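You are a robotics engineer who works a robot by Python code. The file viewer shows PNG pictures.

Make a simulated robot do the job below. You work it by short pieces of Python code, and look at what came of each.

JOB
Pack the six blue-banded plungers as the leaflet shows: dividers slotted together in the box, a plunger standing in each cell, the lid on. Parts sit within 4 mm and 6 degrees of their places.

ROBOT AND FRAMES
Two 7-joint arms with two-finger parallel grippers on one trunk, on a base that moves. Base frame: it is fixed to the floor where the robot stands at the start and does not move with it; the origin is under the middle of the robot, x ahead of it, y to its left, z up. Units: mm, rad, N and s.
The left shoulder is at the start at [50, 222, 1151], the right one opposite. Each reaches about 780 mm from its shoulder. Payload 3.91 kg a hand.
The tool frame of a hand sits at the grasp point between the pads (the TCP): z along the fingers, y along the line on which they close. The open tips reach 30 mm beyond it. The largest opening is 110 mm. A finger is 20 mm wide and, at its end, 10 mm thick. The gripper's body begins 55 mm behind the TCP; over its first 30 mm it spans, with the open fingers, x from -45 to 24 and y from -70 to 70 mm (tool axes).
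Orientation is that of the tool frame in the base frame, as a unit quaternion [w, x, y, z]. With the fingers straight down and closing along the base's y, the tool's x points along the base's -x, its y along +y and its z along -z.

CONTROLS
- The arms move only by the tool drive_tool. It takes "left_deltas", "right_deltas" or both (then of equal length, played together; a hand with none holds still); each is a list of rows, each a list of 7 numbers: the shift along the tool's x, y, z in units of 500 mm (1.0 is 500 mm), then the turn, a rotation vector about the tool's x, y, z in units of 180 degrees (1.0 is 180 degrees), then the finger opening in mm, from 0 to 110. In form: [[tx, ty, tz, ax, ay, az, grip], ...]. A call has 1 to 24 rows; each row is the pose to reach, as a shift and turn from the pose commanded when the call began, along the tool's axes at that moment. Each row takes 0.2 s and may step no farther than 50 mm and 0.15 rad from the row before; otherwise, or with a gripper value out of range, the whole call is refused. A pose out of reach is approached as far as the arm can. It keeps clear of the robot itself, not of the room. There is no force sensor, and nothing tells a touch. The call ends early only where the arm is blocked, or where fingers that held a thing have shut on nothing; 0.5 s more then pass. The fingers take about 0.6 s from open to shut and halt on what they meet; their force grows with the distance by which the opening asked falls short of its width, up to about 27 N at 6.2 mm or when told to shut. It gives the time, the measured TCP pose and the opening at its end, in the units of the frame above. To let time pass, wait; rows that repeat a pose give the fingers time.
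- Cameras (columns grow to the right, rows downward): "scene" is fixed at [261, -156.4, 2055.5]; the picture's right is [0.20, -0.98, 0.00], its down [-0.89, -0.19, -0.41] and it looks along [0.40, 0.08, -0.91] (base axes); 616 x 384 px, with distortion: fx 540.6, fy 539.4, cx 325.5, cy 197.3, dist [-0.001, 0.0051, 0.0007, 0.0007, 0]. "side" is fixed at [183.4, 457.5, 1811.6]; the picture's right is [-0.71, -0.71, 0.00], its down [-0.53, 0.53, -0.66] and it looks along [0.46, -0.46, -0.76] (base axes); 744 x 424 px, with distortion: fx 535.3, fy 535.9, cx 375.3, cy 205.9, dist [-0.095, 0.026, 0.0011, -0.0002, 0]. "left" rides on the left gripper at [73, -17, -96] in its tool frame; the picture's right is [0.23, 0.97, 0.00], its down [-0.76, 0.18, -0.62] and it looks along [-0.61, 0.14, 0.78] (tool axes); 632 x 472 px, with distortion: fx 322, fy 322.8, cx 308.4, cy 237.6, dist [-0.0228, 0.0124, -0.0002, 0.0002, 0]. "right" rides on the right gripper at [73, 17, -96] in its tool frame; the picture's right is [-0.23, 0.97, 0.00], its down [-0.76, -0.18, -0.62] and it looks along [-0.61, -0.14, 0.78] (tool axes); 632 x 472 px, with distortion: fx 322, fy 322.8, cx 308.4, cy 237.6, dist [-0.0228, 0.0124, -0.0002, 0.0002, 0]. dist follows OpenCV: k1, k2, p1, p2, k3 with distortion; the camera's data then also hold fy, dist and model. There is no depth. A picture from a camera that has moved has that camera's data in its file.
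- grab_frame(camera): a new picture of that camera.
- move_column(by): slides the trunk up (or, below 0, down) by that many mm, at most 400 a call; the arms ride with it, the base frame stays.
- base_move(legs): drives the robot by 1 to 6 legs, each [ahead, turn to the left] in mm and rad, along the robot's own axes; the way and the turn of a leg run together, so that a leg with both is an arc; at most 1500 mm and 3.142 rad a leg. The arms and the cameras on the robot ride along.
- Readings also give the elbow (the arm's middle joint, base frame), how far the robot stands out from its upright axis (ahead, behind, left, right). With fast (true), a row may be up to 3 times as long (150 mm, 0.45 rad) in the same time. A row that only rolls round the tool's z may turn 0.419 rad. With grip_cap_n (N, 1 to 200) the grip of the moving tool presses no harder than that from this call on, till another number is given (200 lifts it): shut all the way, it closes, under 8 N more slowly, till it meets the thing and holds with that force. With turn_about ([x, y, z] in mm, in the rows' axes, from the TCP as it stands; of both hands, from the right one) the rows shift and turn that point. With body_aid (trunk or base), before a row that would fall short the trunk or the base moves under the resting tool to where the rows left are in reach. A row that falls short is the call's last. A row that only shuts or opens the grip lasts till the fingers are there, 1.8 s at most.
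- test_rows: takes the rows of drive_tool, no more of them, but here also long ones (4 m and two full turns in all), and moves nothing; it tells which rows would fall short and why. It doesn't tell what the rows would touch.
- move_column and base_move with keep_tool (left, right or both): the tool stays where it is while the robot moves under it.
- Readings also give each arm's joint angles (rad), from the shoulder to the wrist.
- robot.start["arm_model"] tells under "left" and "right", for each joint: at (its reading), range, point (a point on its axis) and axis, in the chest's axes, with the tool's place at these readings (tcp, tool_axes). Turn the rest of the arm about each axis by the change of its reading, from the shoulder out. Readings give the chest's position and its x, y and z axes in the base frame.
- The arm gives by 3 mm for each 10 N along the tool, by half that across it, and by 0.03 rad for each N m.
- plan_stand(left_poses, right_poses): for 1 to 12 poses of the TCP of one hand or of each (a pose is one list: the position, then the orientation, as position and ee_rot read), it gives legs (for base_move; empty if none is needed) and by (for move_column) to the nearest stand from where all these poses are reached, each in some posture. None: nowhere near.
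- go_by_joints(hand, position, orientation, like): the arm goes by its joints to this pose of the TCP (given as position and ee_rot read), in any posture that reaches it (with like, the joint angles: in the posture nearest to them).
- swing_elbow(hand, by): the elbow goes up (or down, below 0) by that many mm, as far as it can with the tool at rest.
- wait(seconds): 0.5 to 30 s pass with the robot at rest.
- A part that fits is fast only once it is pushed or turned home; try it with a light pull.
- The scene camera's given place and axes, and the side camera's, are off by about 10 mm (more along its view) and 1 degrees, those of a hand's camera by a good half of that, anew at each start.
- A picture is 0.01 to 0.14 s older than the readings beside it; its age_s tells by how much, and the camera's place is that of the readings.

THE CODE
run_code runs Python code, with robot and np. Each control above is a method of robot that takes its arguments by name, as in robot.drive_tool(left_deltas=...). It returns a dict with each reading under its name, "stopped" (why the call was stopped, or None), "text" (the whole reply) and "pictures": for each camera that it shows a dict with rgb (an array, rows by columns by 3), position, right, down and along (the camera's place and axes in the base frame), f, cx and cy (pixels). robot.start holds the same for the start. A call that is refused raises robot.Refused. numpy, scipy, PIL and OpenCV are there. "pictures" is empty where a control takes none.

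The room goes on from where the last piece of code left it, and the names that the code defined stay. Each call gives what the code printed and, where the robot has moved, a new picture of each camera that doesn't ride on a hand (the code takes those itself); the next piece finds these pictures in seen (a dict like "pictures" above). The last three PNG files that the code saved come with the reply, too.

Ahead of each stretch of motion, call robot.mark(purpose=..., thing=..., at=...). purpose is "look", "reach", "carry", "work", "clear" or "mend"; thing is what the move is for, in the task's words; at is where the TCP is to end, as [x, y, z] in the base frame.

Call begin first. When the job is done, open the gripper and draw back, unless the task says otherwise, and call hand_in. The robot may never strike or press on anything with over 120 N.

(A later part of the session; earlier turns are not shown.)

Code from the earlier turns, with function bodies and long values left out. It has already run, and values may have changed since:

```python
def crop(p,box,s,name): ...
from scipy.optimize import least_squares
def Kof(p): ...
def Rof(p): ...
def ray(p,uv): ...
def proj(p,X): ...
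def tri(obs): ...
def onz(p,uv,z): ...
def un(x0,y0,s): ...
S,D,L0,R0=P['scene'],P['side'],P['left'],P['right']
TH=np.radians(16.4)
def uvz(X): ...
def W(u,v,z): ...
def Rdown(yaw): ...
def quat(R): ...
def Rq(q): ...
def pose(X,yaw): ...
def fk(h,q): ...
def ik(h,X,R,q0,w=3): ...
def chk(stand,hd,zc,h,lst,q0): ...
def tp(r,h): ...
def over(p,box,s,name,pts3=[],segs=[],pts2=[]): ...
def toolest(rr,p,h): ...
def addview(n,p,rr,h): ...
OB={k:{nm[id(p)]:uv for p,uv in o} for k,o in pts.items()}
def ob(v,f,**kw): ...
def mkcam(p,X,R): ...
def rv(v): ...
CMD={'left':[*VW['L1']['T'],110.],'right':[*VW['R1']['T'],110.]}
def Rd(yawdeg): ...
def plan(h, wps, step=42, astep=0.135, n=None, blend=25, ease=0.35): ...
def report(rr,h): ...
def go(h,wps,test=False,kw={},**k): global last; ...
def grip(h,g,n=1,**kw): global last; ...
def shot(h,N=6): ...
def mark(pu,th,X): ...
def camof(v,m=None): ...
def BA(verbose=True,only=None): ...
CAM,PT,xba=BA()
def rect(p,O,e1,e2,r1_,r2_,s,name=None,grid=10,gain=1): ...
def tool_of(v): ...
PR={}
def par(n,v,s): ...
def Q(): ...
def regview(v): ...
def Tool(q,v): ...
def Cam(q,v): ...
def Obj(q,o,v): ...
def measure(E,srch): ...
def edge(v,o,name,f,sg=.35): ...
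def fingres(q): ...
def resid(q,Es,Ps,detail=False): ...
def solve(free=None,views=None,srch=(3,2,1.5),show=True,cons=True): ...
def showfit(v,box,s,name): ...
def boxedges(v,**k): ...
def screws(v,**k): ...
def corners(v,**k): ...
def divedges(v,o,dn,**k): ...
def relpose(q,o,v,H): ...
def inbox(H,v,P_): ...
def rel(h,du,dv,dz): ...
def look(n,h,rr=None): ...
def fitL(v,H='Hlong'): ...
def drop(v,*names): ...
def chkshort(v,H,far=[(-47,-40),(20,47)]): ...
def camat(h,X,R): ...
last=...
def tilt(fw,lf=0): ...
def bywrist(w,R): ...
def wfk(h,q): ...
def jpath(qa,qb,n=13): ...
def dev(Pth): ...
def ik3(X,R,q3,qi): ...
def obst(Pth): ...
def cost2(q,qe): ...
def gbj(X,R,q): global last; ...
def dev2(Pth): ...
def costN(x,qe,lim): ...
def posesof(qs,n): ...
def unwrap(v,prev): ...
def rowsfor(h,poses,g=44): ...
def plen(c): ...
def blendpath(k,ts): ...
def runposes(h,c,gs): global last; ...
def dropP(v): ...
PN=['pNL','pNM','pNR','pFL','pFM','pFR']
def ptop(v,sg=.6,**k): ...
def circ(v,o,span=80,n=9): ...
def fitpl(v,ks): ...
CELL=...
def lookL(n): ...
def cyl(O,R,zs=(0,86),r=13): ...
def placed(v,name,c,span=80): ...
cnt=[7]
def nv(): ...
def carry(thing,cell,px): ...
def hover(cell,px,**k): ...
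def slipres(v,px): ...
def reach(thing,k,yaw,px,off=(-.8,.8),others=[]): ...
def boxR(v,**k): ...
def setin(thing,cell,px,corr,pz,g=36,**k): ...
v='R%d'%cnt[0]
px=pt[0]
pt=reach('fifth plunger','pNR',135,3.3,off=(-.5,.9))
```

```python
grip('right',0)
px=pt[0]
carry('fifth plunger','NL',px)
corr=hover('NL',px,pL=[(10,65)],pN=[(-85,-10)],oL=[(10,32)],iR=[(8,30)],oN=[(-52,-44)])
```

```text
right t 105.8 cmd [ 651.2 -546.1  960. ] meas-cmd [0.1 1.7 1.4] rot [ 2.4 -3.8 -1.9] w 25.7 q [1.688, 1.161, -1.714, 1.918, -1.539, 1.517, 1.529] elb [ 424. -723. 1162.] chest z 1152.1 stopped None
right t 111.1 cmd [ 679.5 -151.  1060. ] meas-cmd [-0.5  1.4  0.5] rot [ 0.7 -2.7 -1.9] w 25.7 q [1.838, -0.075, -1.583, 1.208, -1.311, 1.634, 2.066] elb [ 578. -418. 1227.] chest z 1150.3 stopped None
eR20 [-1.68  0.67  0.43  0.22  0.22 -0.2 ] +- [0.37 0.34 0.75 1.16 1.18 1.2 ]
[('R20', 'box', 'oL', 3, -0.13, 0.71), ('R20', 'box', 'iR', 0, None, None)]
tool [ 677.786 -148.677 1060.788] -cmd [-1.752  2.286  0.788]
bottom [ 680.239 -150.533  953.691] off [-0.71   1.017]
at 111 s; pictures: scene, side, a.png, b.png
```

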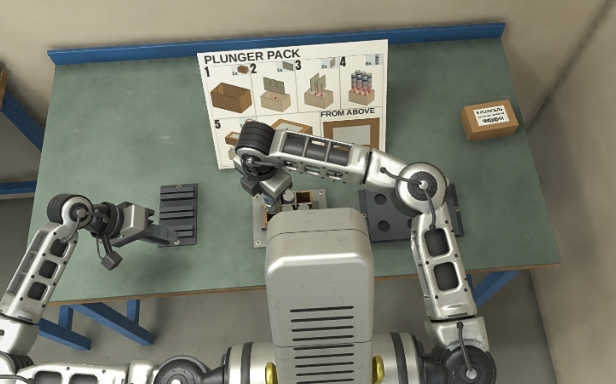

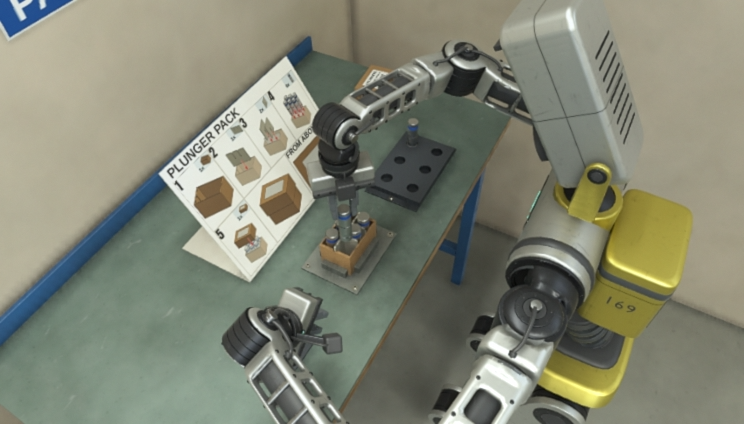

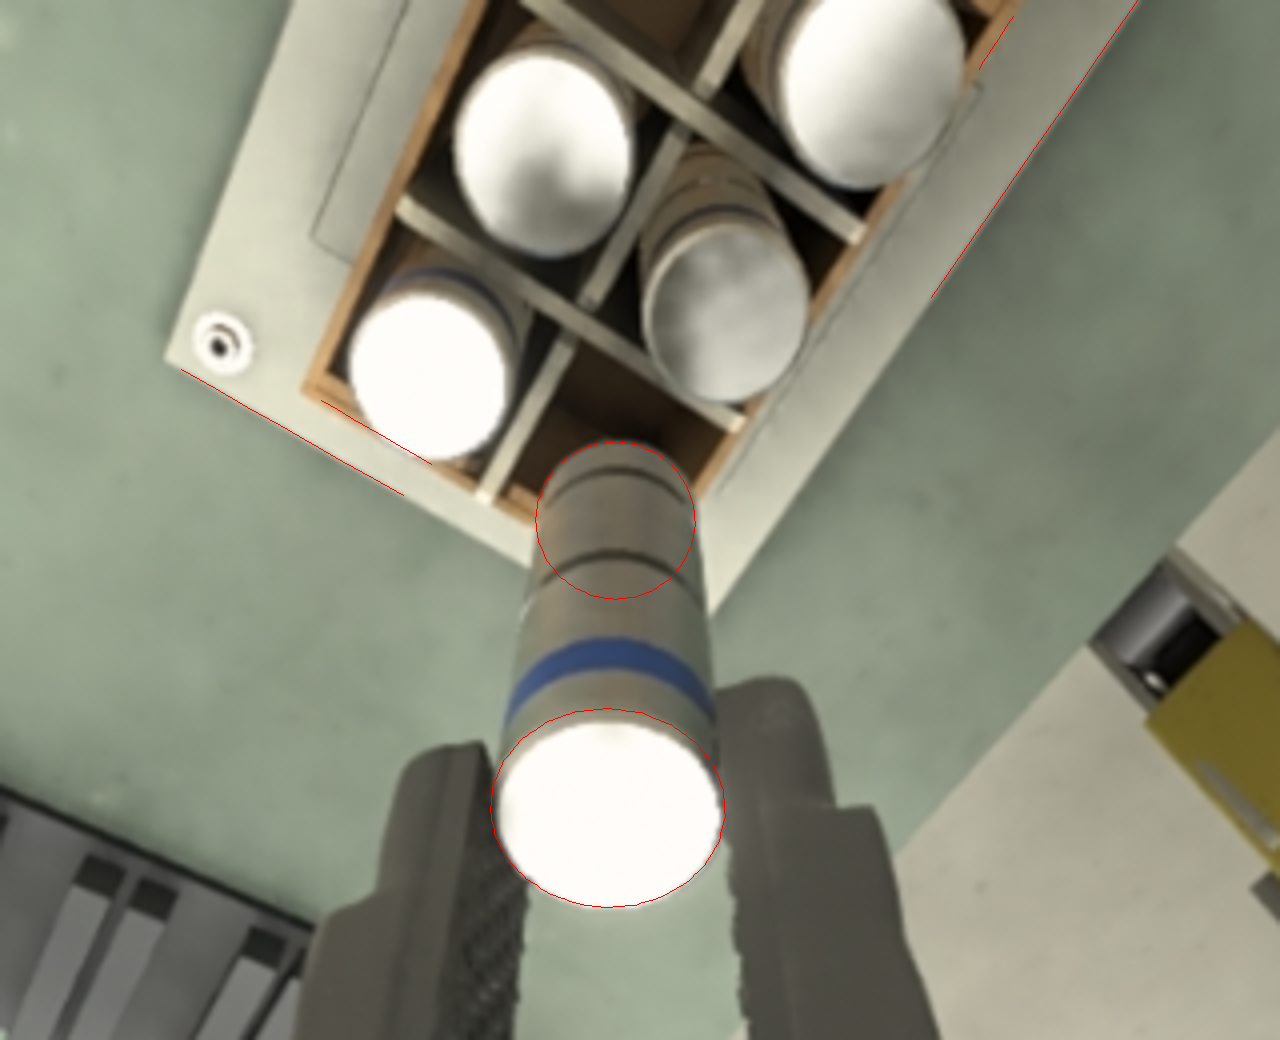

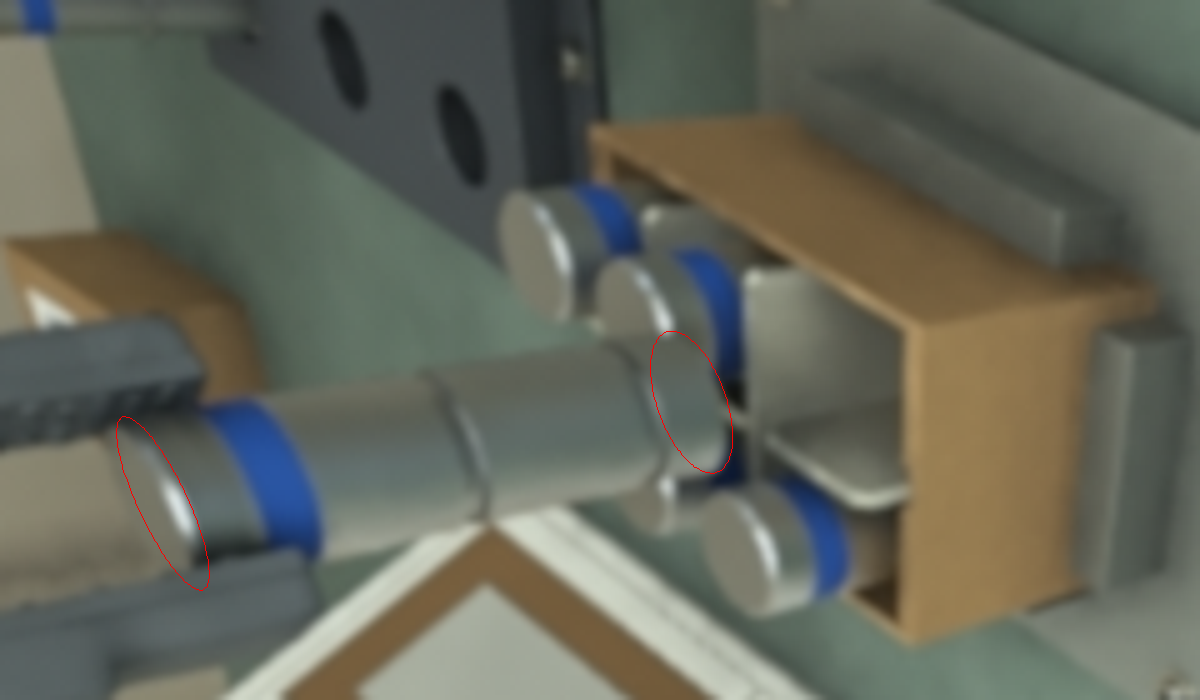

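```python
setin('fifth plunger','NL',px,np.array([.5,-.3]),pt[2],pL=[(50,66)],pF=[(0,85)],pN=[(-70,-20)],oF=[(-10,30)])
pt=reach('sixth plunger','pFR',135,-3.3,off=(-.6,1.0))
```

```text
right t 113.1 cmd [ 680.  -151.3  963.4] meas-cmd [-0.4  2.5  1.1] rot [ 1.7 -1.  -1.9] w 25.7 q [1.679, -0.065, -1.702, 1.272, -1.426, 1.47, 2.1] elb [ 584. -422. 1180.] chest z 1150.3 stopped None
eR21 [-1.32 -0.09  0.17  0.29 -0.52 -0.21] +- [0.12 0.39 0.38 1.15 1.16 1.13]
[('R21', 'plate', 'pF', 8, -0.47, 0.16)]
tool [ 678.18  -149.007  964.009] -cmd [-1.858  2.257  0.621]
slip [-0.179  0.02 ] 7
top [ 680.5   -150.86   945.119] off [-0.449  0.69 ]
right t 113.6 cmd [ 680.  -151.3  963.4] meas-cmd [-0.4  0.7 -0.9] rot [ 1.7 -1.  -1.9] w 36.5 q [1.677, -0.065, -1.703, 1.271, -1.426, 1.47, 2.098] elb [ 588. -422. 1177.] chest z 1150.3 stopped None
eR22 [-1.29  0.87  0.97  0.58 -0.43  0.01] +- [0.13 0.45 0.44 1.23 1.14 1.14]
[('R22', 'plate', 'pF', 8, -0.4, 0.14), ('R22', 'plate', 'pN', 10, 0.01, 0.36)]
tool [ 678.489 -149.142  963.363] -cmd [-1.549  2.122 -0.025]
placed off [-0.903  0.307]
right t 118.6 cmd [ 726.1 -551.6  960. ] meas-cmd [0.6 0.1 1.8] rot [-0.3 -4.5 -0. ] w 43.2 q [1.7, 0.963, -1.751, 1.567, -1.497, 1.494, 1.37] elb [ 474. -693. 1170.] chest z 1150.1 stopped None
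[-0.209 -1.557 -0.016 -0.    -0.     0.   ]
tool [ 725.733 -552.767  960.746] [ 0.212 -3.586 -0.326] plunger in tool [-5.093 -1.296 19.521]
at 119 s; pictures: scene, side, b.png, a.png
```

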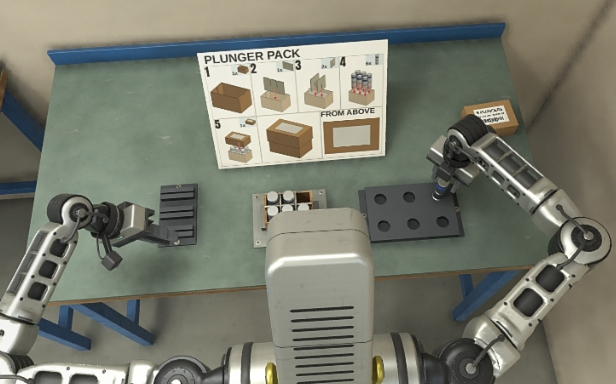

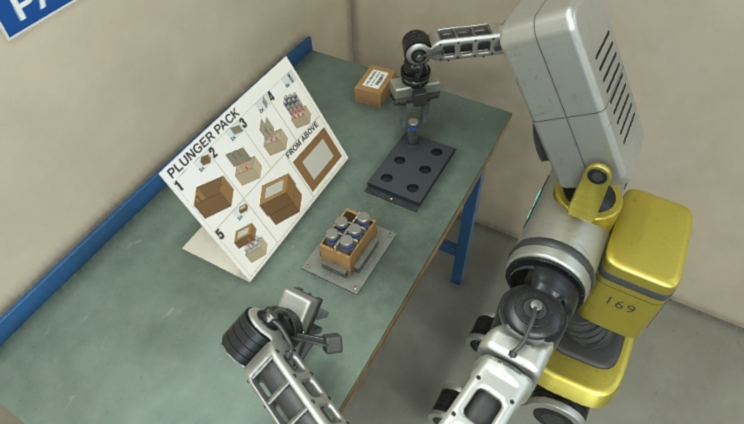

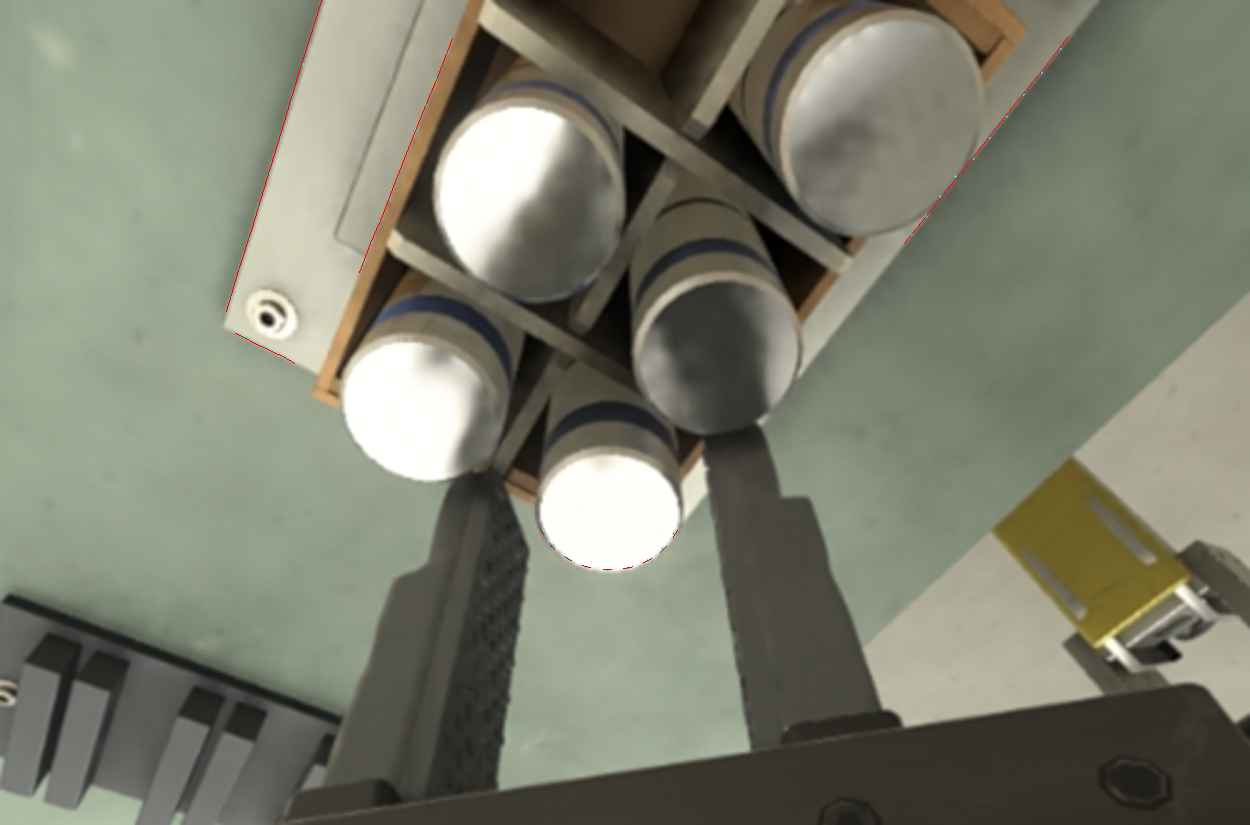

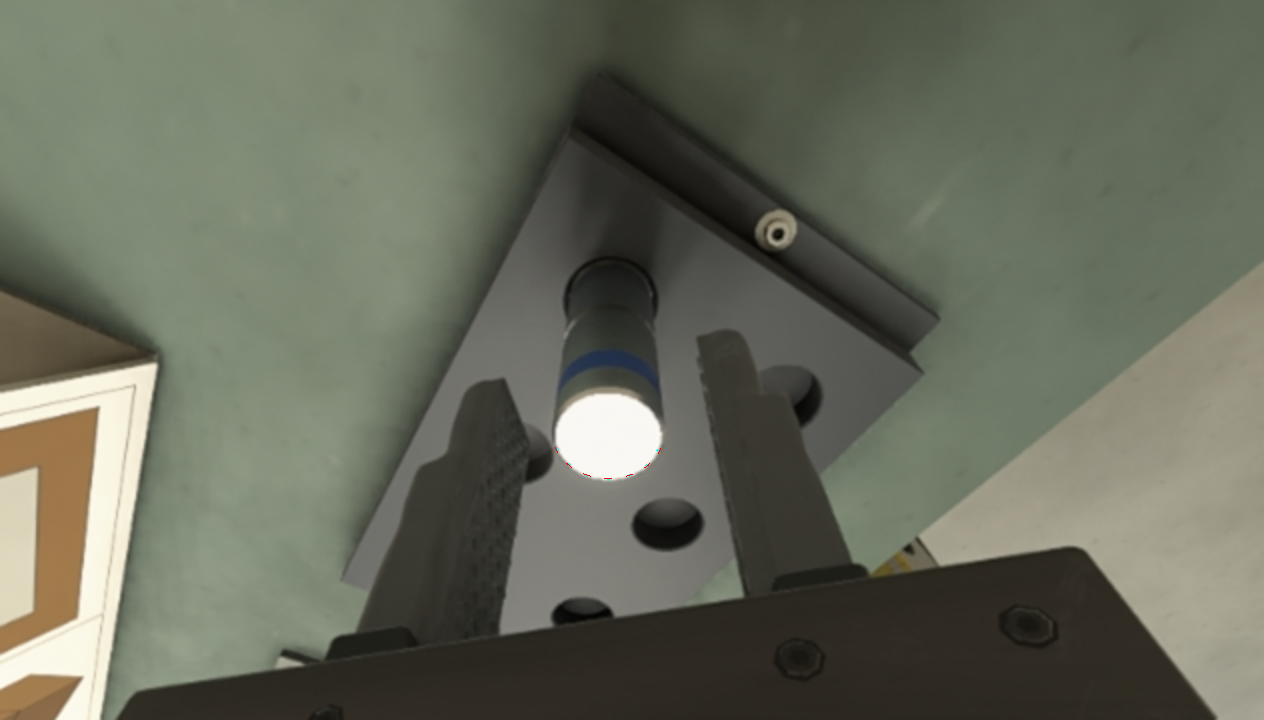

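```python
grip('right',0)
px=pt[0]
carry('sixth plunger','FR',px)
corr=hover('FR',px,pF=[(-85,85)],pR=[(-65,65)],iF=[(-47,-24)],iR=[(8,30)])
```

```text
right t 119.1 cmd [ 726.1 -551.6  960. ] meas-cmd [0.5 0.  1.9] rot [-0.3 -4.5 -1.9] w 25.6 q [1.7, 0.965, -1.751, 1.567, -1.497, 1.494, 1.37] elb [ 474. -693. 1170.] chest z 1150.1 stopped None
right t 124.0 cmd [ 720.3 -226.3 1060. ] meas-cmd [-0.1  0.1  0.1] rot [-0.3 -4.5 -1.9] w 25.6 q [1.841, 0.122, -1.63, 1.264, -1.311, 1.625, 1.918] elb [ 582. -479. 1229.] chest z 1150.8 stopped None
eR24 [-0.66  0.25  0.06  0.43  0.09 -0.  ] +- [0.23 0.23 0.63 1.18 1.16 1.16]
[('R24', 'plate', 'pF', 10, -0.32, 0.19), ('R24', 'plate', 'pR', 9, 0.37, 0.41)]
tool [ 718.845 -225.62  1060.214] -cmd [-1.496  0.643  0.214]
bottom [ 715.854 -221.742  953.104] off [-0.197 -0.592]
at 124 s; pictures: scene, side, a.png, b.png
```

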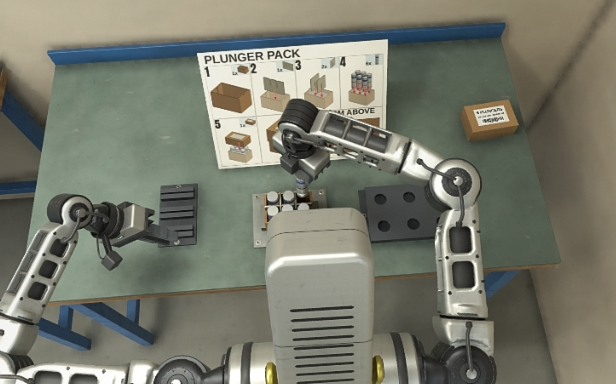

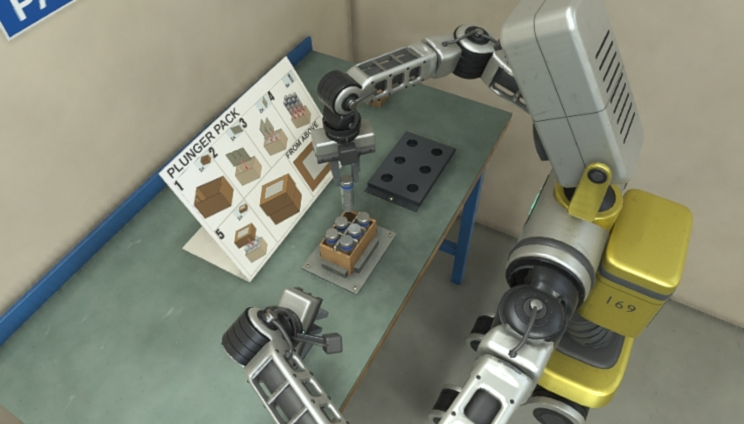

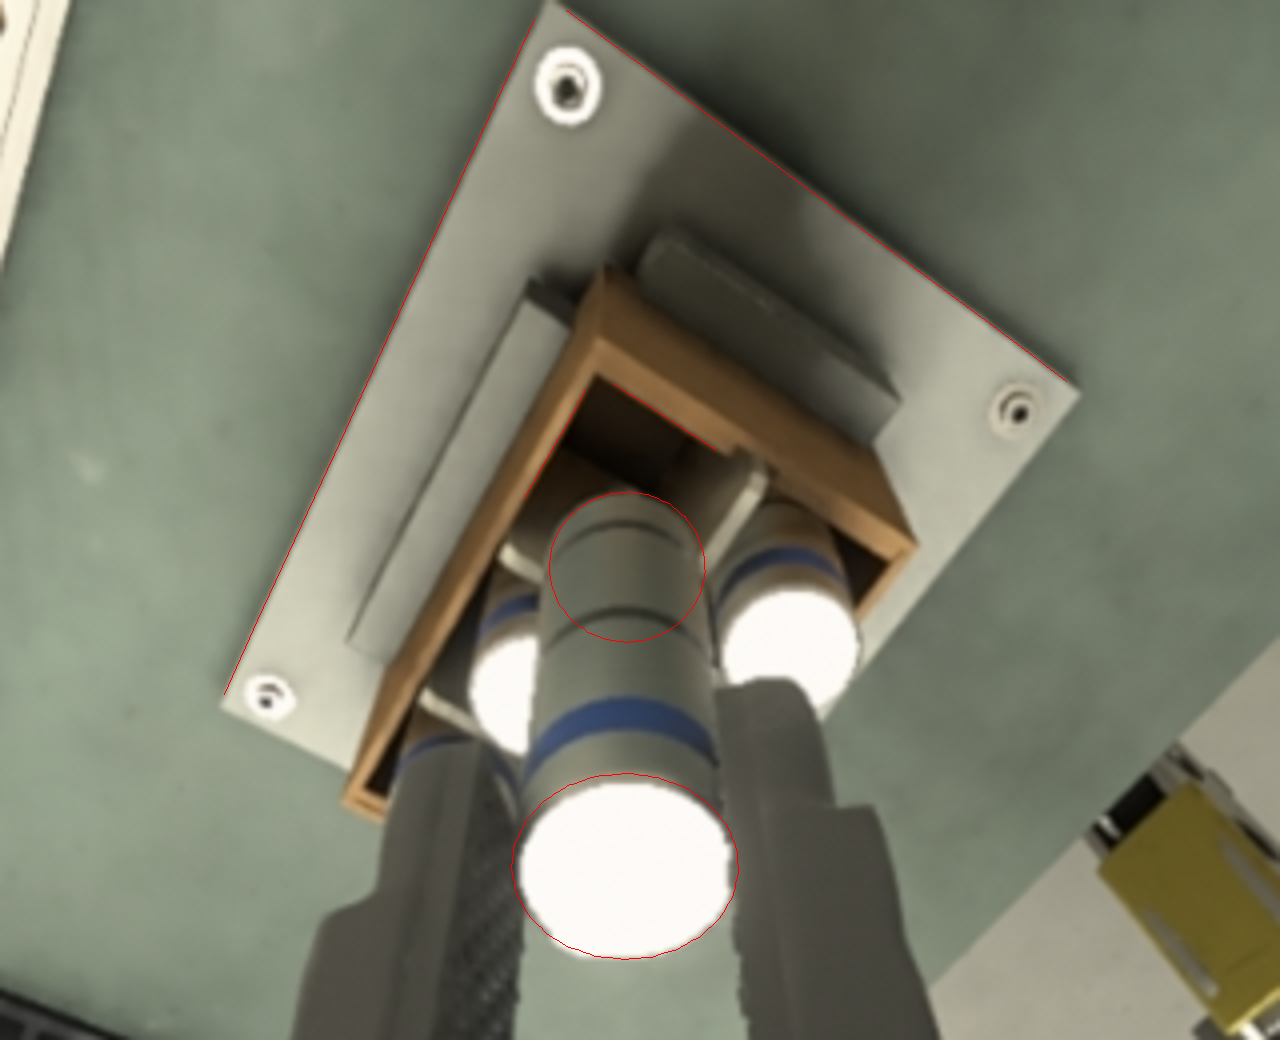

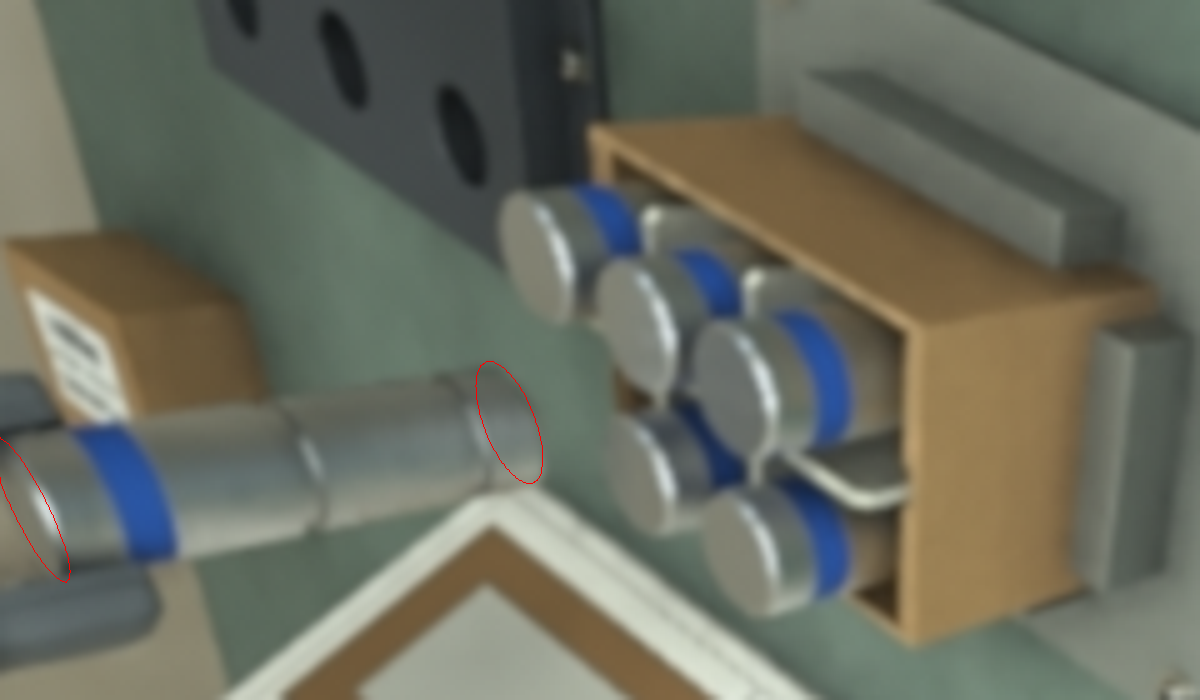

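```python
setin('sixth plunger','FR',px,np.array([.4,.5]),pt[2],pF=[(-85,20)],pR=[(-65,65)],iF=[(-47,-30)],iR=[(14,30)])
def refit(p,pairs):
    def mk(x): return mkcam(p,p['position']+x[:3]*10,rv(x[3:]*.015)@Rof(p))
    s=least_squares(lambda x:np.r_[x,((proj(mk(x),[a for a,b in pairs])-np.array([b for a,b in pairs]))/.4).ravel()],np.zeros(6)); print(s.x,np.abs(s.fun[6:]).max()*.4); return mk(s.x)
known={k:W(*Q()[k][:3]) for k in PN}; known['trayscrew']=W(*Q()['tscrew'][:3])
Op,Rp_=Obj(Q(),'plate','R4'); dp=Q()['dplate']
for k,a,b in(('screwFL',1,1),('screwNL',-1,1),('screwNR',-1,-1)): known[k]=Op+Rp_@np.array([a*dp[2],b*dp[3],dp[4]])
for k in('rackscrew','longL','longR','nearR','farR'): known[k]=PT[k]
cS=refit(S,[(X,OB[k]['S']) for k,X in known.items()]); cD=refit(D,[(X,OB[k]['D']) for k,X in known.items()])
c17=Cam(Q(),'L17'); f_=un(0,0,4)
l17={'lidNR':f_(90,432),'lidNL':f_(183,493),'lidFL':f_(226,641),'lidNLb':f_(283,483)}
LID={}
for k in('lidNR','lidNL','lidFL','lidFR','lidNLb'):
    o=[(cS,OB[k]['S']),(cD,OB[k]['D'])]+([(c17,l17[k])] if k in l17 else [])
    X,e=tri(o); LID[k]=uvz(X); print(k,uvz(X),e)
cl=np.mean([LID[k] for k in('lidNR','lidNL','lidFL','lidFR')],0); d=(LID['lidNL']+LID['lidFL']-LID['lidNR']-LID['lidFR'])/2; e=(LID['lidFR']+LID['lidFL']-LID['lidNR']-LID['lidNL'])/2
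print(cl,np.linalg.norm(d),np.linalg.norm(e),np.degrees(np.arctan2(-d[0],d[1])),np.degrees(np.arctan2(e[1],e[0])))
print(last['stands out'],last['robot x, y, heading'],uvz(last['chest position']))
```

```text
right t 125.9 cmd [ 720.7 -225.8  964. ] meas-cmd [-2.1  1.   2.1] rot [-0.3 -4.5 -1.9] w 25.6 q [1.688, 0.133, -1.726, 1.325, -1.426, 1.463, 1.953] elb [ 590. -483. 1182.] chest z 1151.9 stopped None
eR25 [-0.32 -0.22  0.02  0.43 -0.32  0.02] +- [0.16 0.18 0.48 1.2  1.18 1.15]
[('R25', 'plate', 'pF', 10, -0.47, 0.17), ('R25', 'plate', 'pR', 9, 0.36, 0.59)]
tool [ 718.646 -224.775  965.518] -cmd [-2.095  0.989  1.497]
slip [0.167 0.064] 7
top [ 715.34  -220.951  945.985] off [-0.711  0.199]
right t 126.5 cmd [ 720.7 -225.8  964. ] meas-cmd [-1.3  0.4  0.2] rot [ 0.7 -2.7 -1.9] w 36.2 q [1.686, 0.131, -1.726, 1.321, -1.426, 1.463, 1.951] elb [ 588. -485. 1180.] chest z 1151.8 stopped None
eR26 [-0.56  0.87  0.55  0.55 -0.38  0.01] +- [0.18 0.19 0.53 1.23 1.2  1.16]
[('R26', 'plate', 'pF', 10, -0.55, 0.2), ('R26', 'plate', 'pR', 10, 0.34, 0.67)]
tool [ 718.837 -224.779  964.386] -cmd [-1.903  0.984  0.365]
placed off [-0.478  1.457]
[-0.123  0.116  0.969 -0.539 -0.013 -0.152] 0.47705537181357727
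[ 0.144  0.012  0.332  1.024 -0.186  0.001] 0.6257078868680992
lidNR [ 888.808 -779.086  894.075] [array([-0.1,  0.3]), array([-0.1, -0.3]), array([0.2, 0. ])]
lidNL [ 874.296 -658.517  895.217] [array([0.2, 0.2]), array([-0.3,  0.1]), array([-0.3, -0.1])]
lidFL [ 952.671 -649.987  896.31 ] [array([-0.2, -0. ]), array([ 0. , -0.3]), array([ 0.3, -0.2])]
lidFR [ 966.349 -770.06   893.903] [array([0. , 0.3]), array([-0.2, -0.2])]
lidNLb [ 875.567 -658.81   848.293] [array([-0.3, -0. ]), array([ 0.2, -0.5]), array([ 0.5, -0.1])]
[ 920.531 -714.413  894.876] 121.1568735440487 78.45211916089937 6.681602200481815 6.424448057553487
[537.0, 293.0, 576.0, 305.0] [302.0, -155.2, 0.274] [ 243.957 -235.772 1151.8  ]
at 127 s; pictures: scene, side, b.png
```

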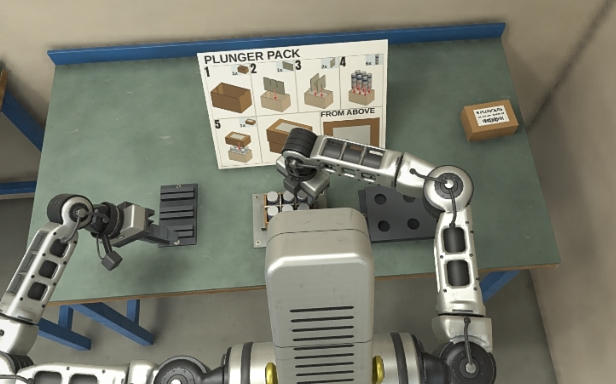

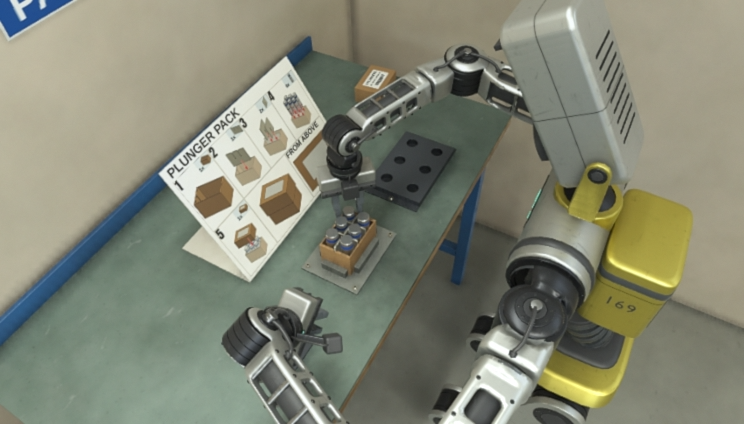

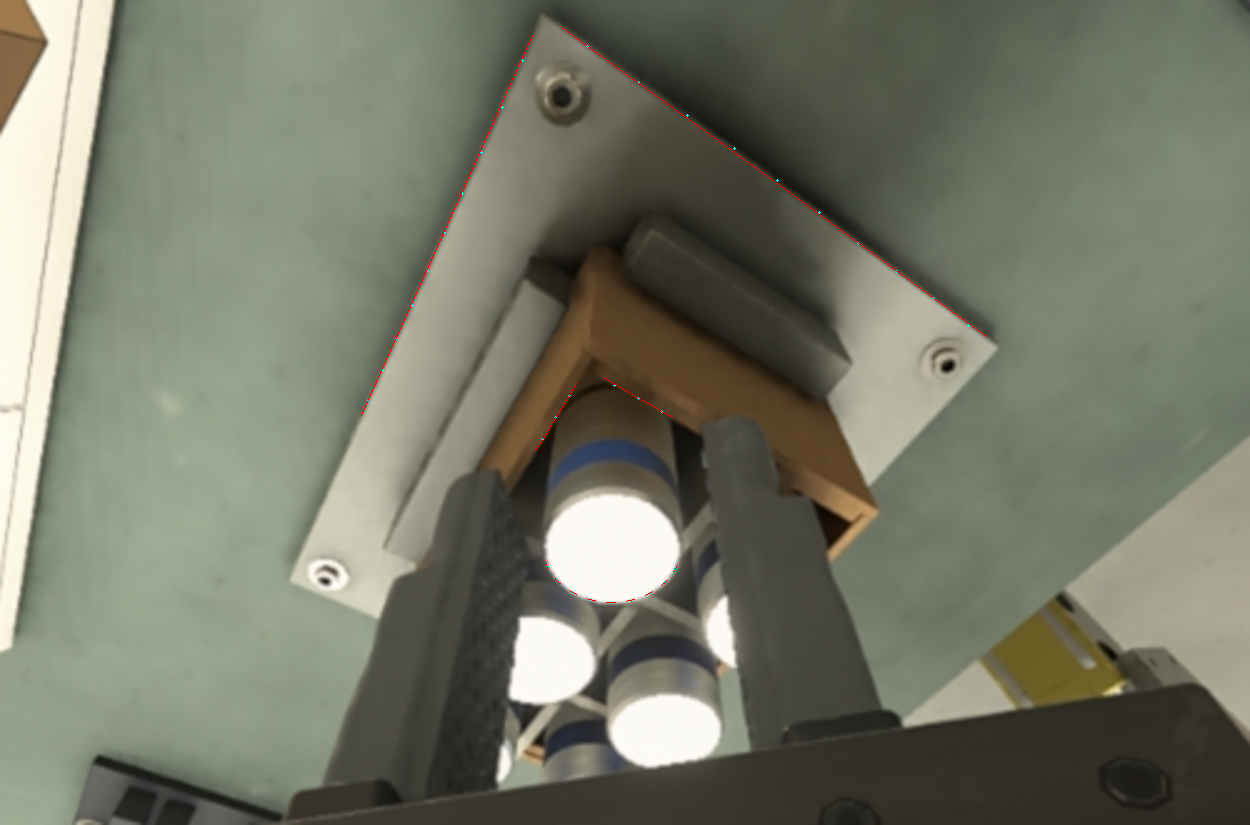

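```python
cDn=dict(cD); cDn['rgb']=seen['side']['rgb']
segs=[(W(538,-800,850),W(538,400,850))]+[(W(244,-236,z),W(244+150,-236,z)) for z in (500,700,850,1000,1151)]+[(W(244,-236,300),W(244,-236,1400))]
over(cDn,(400,150,744,424),3.6,'a.png',segs=segs)
over(Cam(Q(),'L5'),(400,0,632,330),3.4,'b.png',segs=segs[:3])
print(robot.plan_stand(right_poses=[pose(W(920.5,-714.4,900),TH+np.radians(96.5)),pose(W(920.5,-714.4,980),TH+np.radians(96.5)),pose(W(698.5,-186.5,950),TH+np.radians(90)),pose(W(698.5,-186.5,1030),TH+np.radians(90))])['text'])
```

```text
legs: [[0.0, -1.107], [167.7, 0.0], [0.0, 1.63]]
by: 0.0
at 127 s; pictures: scene, side, a.png, b.png
```

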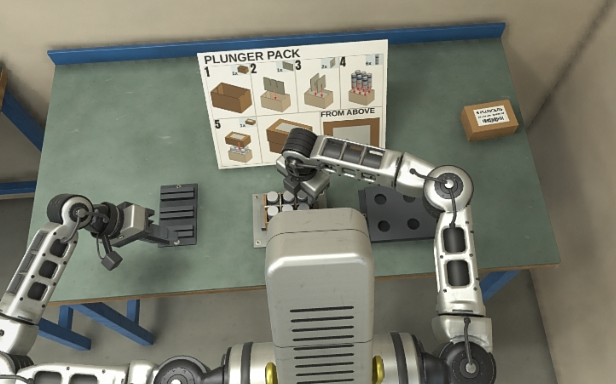

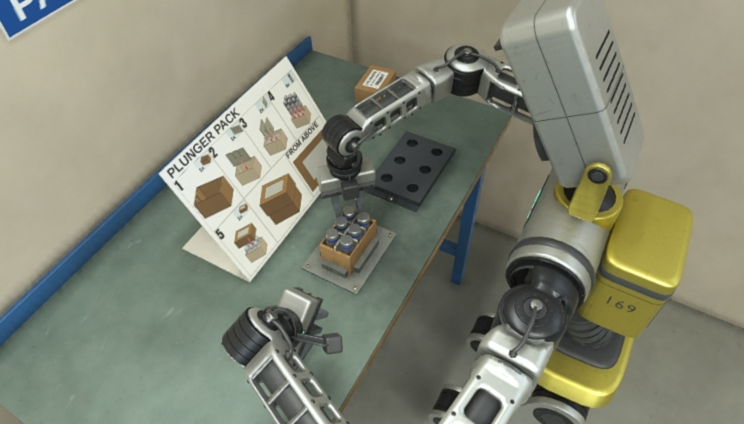

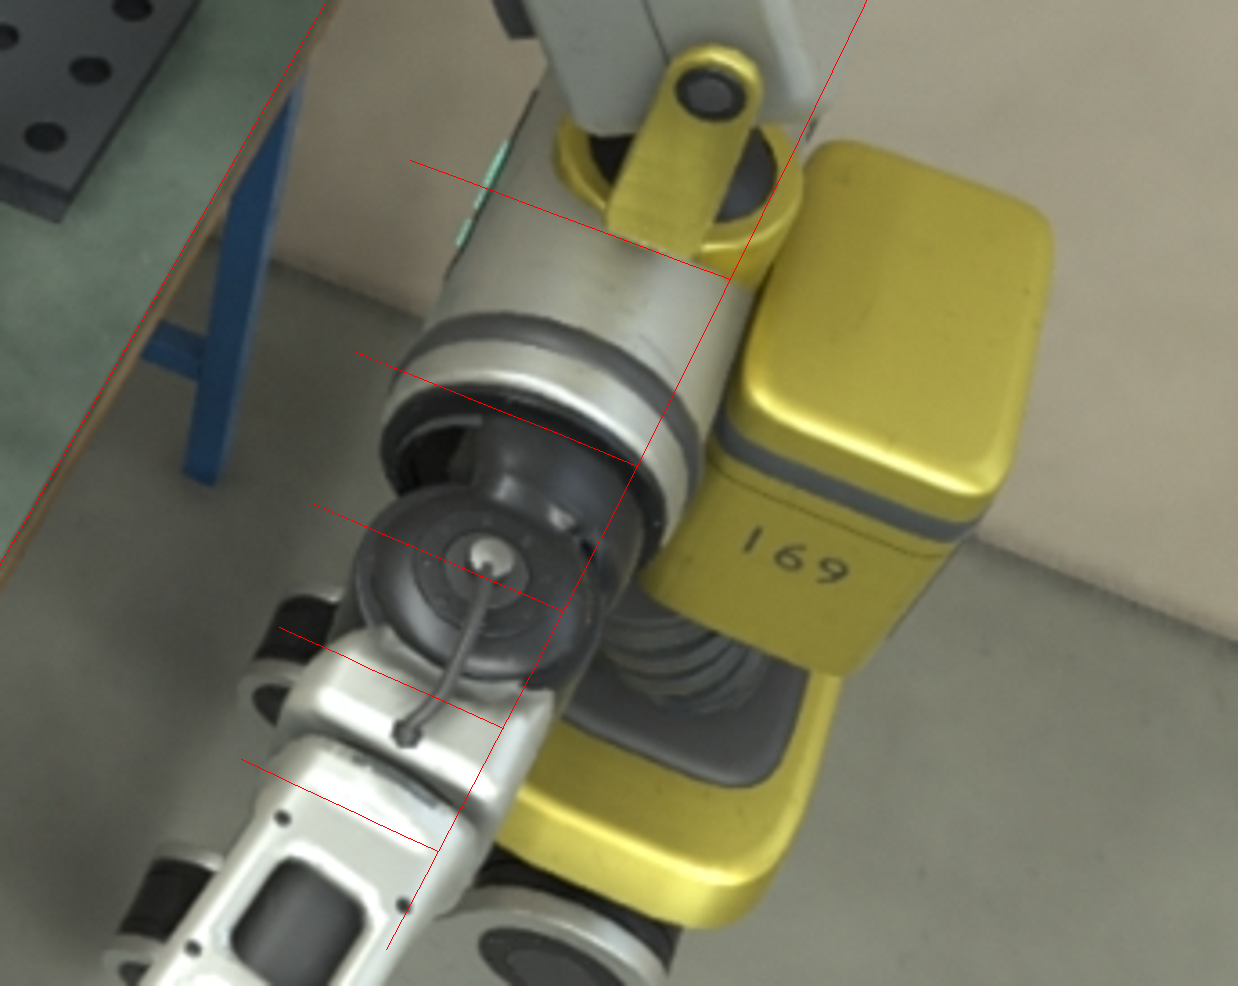

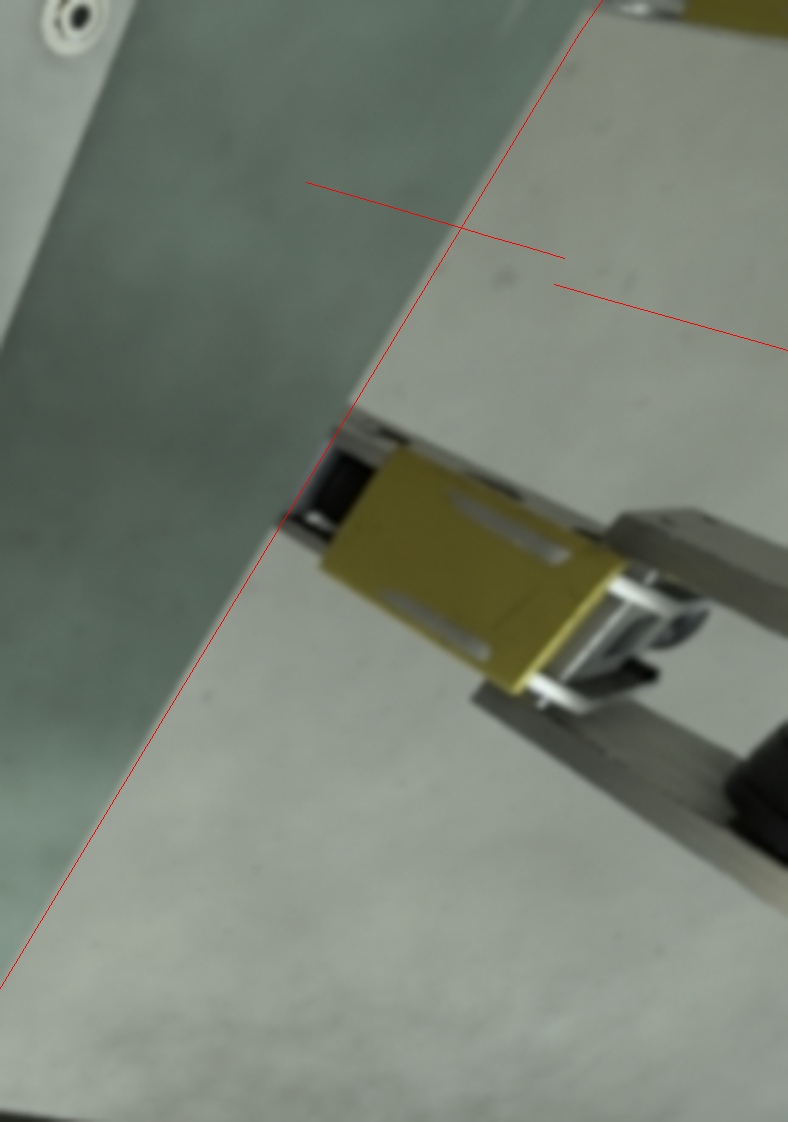

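```python
segs=[(W(244+x,-236-130,z),W(244+x,-236+130,z)) for x in (100,150) for z in (850,)]+[(W(244+100,-236+y,850),W(244+150,-236+y,850)) for y in(-130,0,130)]
over(Cam(Q(),'R15'),(0,200,300,472),3.5,'a.png',segs=segs)
over(Cam(Q(),'R20'),(332,100,632,472),3,'b.png',segs=segs)
over(cDn,(400,230,680,424),4.3,'c.png',segs=segs)
for z in (800,850,900): print(uvz(onz(cD,(603,397),z)),uvz(onz(cD,(632,340),z)))
```

```text
[ 108.639 -146.311  800.   ] [  83.701 -295.278  800.   ]
[ 118.388 -120.047  850.   ] [  94.678 -261.675  850.   ]
[128.137 -93.782 900.   ] [ 105.656 -228.072  900.   ]
at 127 s; pictures: a.png, b.png, c.png
```

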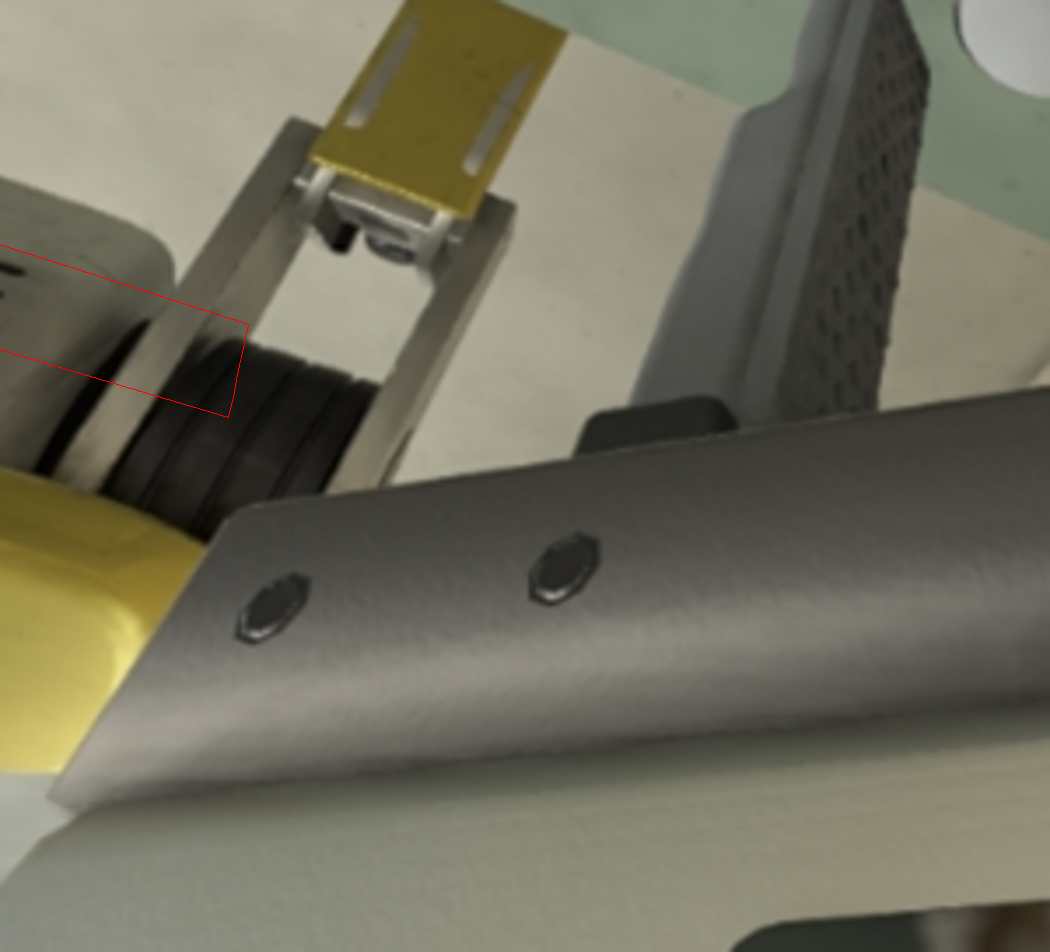

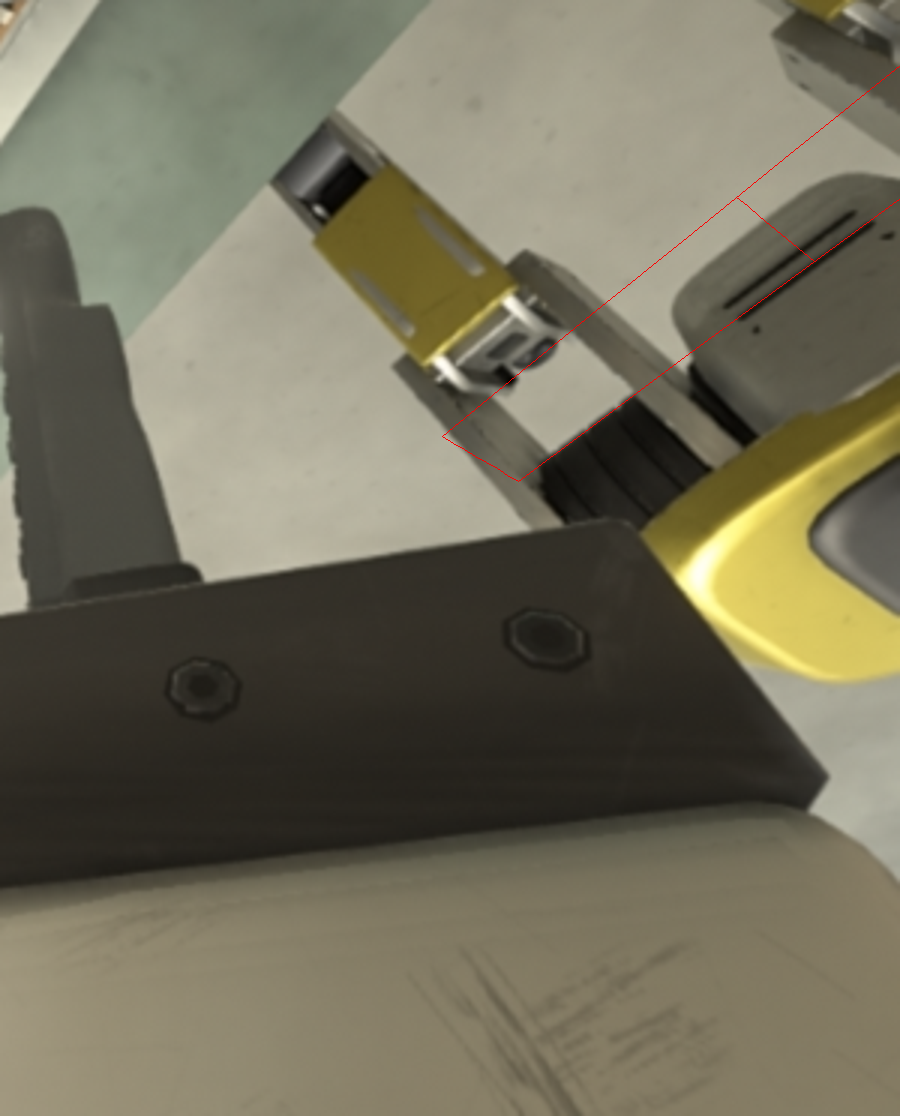

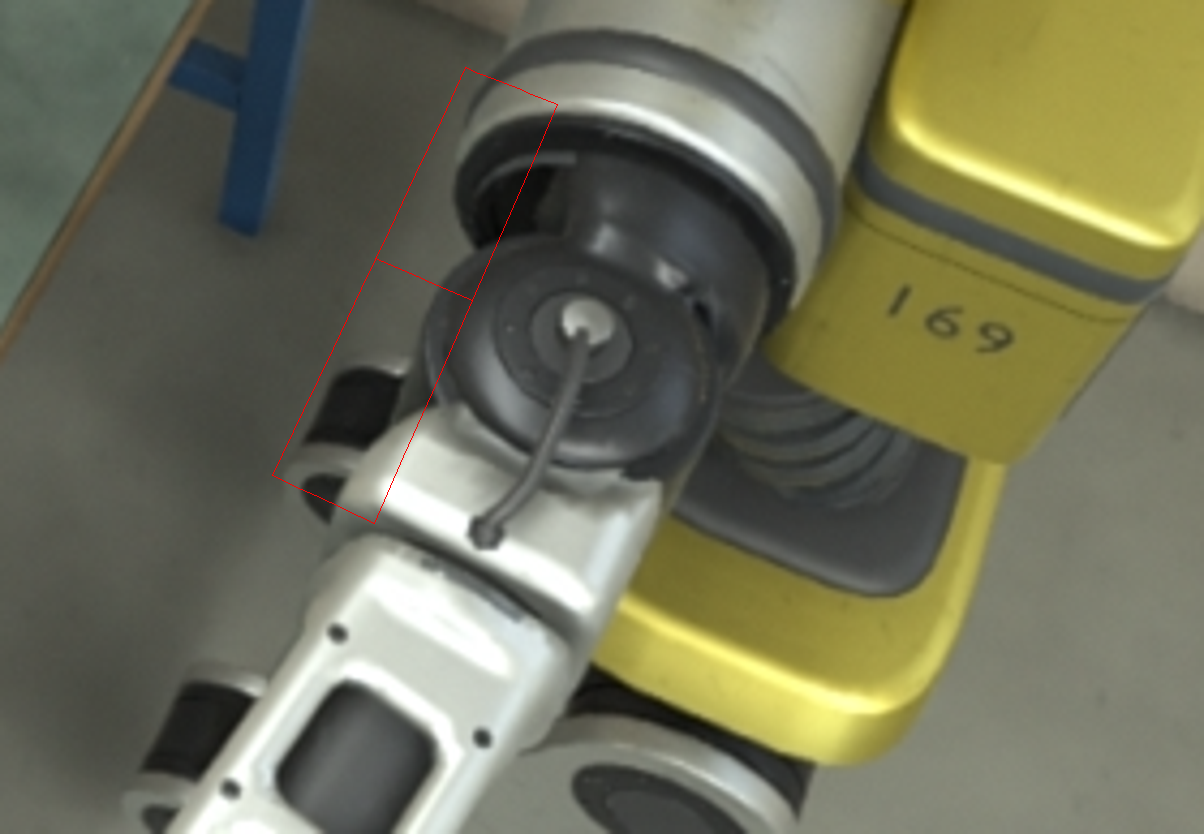

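```python
ch=np.array(last['chest position']); Rc=np.array(last['chest axes']).T; fwd=Rc[:,0]*120
ql=np.array(last['left_joint angles']); qr=np.array(last['right_joint angles'])
q,e=ik('left',Rc.T@(CMD['left'][0]-ch-fwd),Rc.T@CMD['left'][1],ql); print(ql,q,e,uvz(Rc@fk('left',q)[2][3]+ch+fwd))
q=qr
for X,y in [((800,-500,1000),200),((920.5,-714.4,985),276.5),((920.5,-714.4,901),276.5),((800,-500,1040),273),((698.5,-186.5,1020),270),((698.5,-186.5,950),270)]:
    q,e=ik('right',Rc.T@(W(*X)-ch-fwd),Rc.T@Rd(y),q); print(X,q,round(e,2),uvz(Rc@fk('right',q)[2][3]+ch+fwd))
XH=W(920.5,-714.4,985)
wp=[(rel('right',0,0,55),None,None),(XH-fwd,Rd(276.5),110)]
go('right',wp,test=True,blend=28,astep=.125,ease=.2); rows,_=plan('right',wp,blend=28,astep=.125,ease=.2); print(np.abs(np.diff(np.array(rows)[:,5])).max()*np.pi)
```

```text
[ 1.567  1.517 -1.468  1.906 -0.929  1.403 -2.766] [ 1.665  1.939 -1.53   2.291 -0.893  1.446 -2.778] 0.04292906520067971 [ 331.03   270.497 1144.245]
(800, -500, 1000) [ 1.818  0.972 -1.762  1.814 -1.434  1.551  0.468] 0.01 [ 588.451 -696.328 1192.922]
(920.5, -714.4, 985) [ 1.654  0.76  -1.684  0.628 -1.49   1.587 -1.83 ] 0.03 [ 638.365 -652.749 1168.576]
(920.5, -714.4, 901) [ 1.458  0.74  -1.589  0.587 -1.539  1.449 -1.848] 0.03 [ 641.467 -647.906 1125.119]
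(800, -500, 1040) [ 1.941  0.955 -1.794  1.787 -1.348  1.606 -0.821] 0.02 [ 585.936 -693.19  1215.436]
(698.5, -186.5, 1020) [ 1.941  0.095 -1.73   1.777 -1.23   1.385  0.039] 0.01 [ 690.683 -471.268 1256.533]
(698.5, -186.5, 950) [ 1.746  0.086 -1.773  1.796 -1.439  1.352  0.097] 0.01 [ 705.893 -468.792 1199.777]
24 every row is in reach
0.1314167514711921
at 127 s; pictures: scene, side
```

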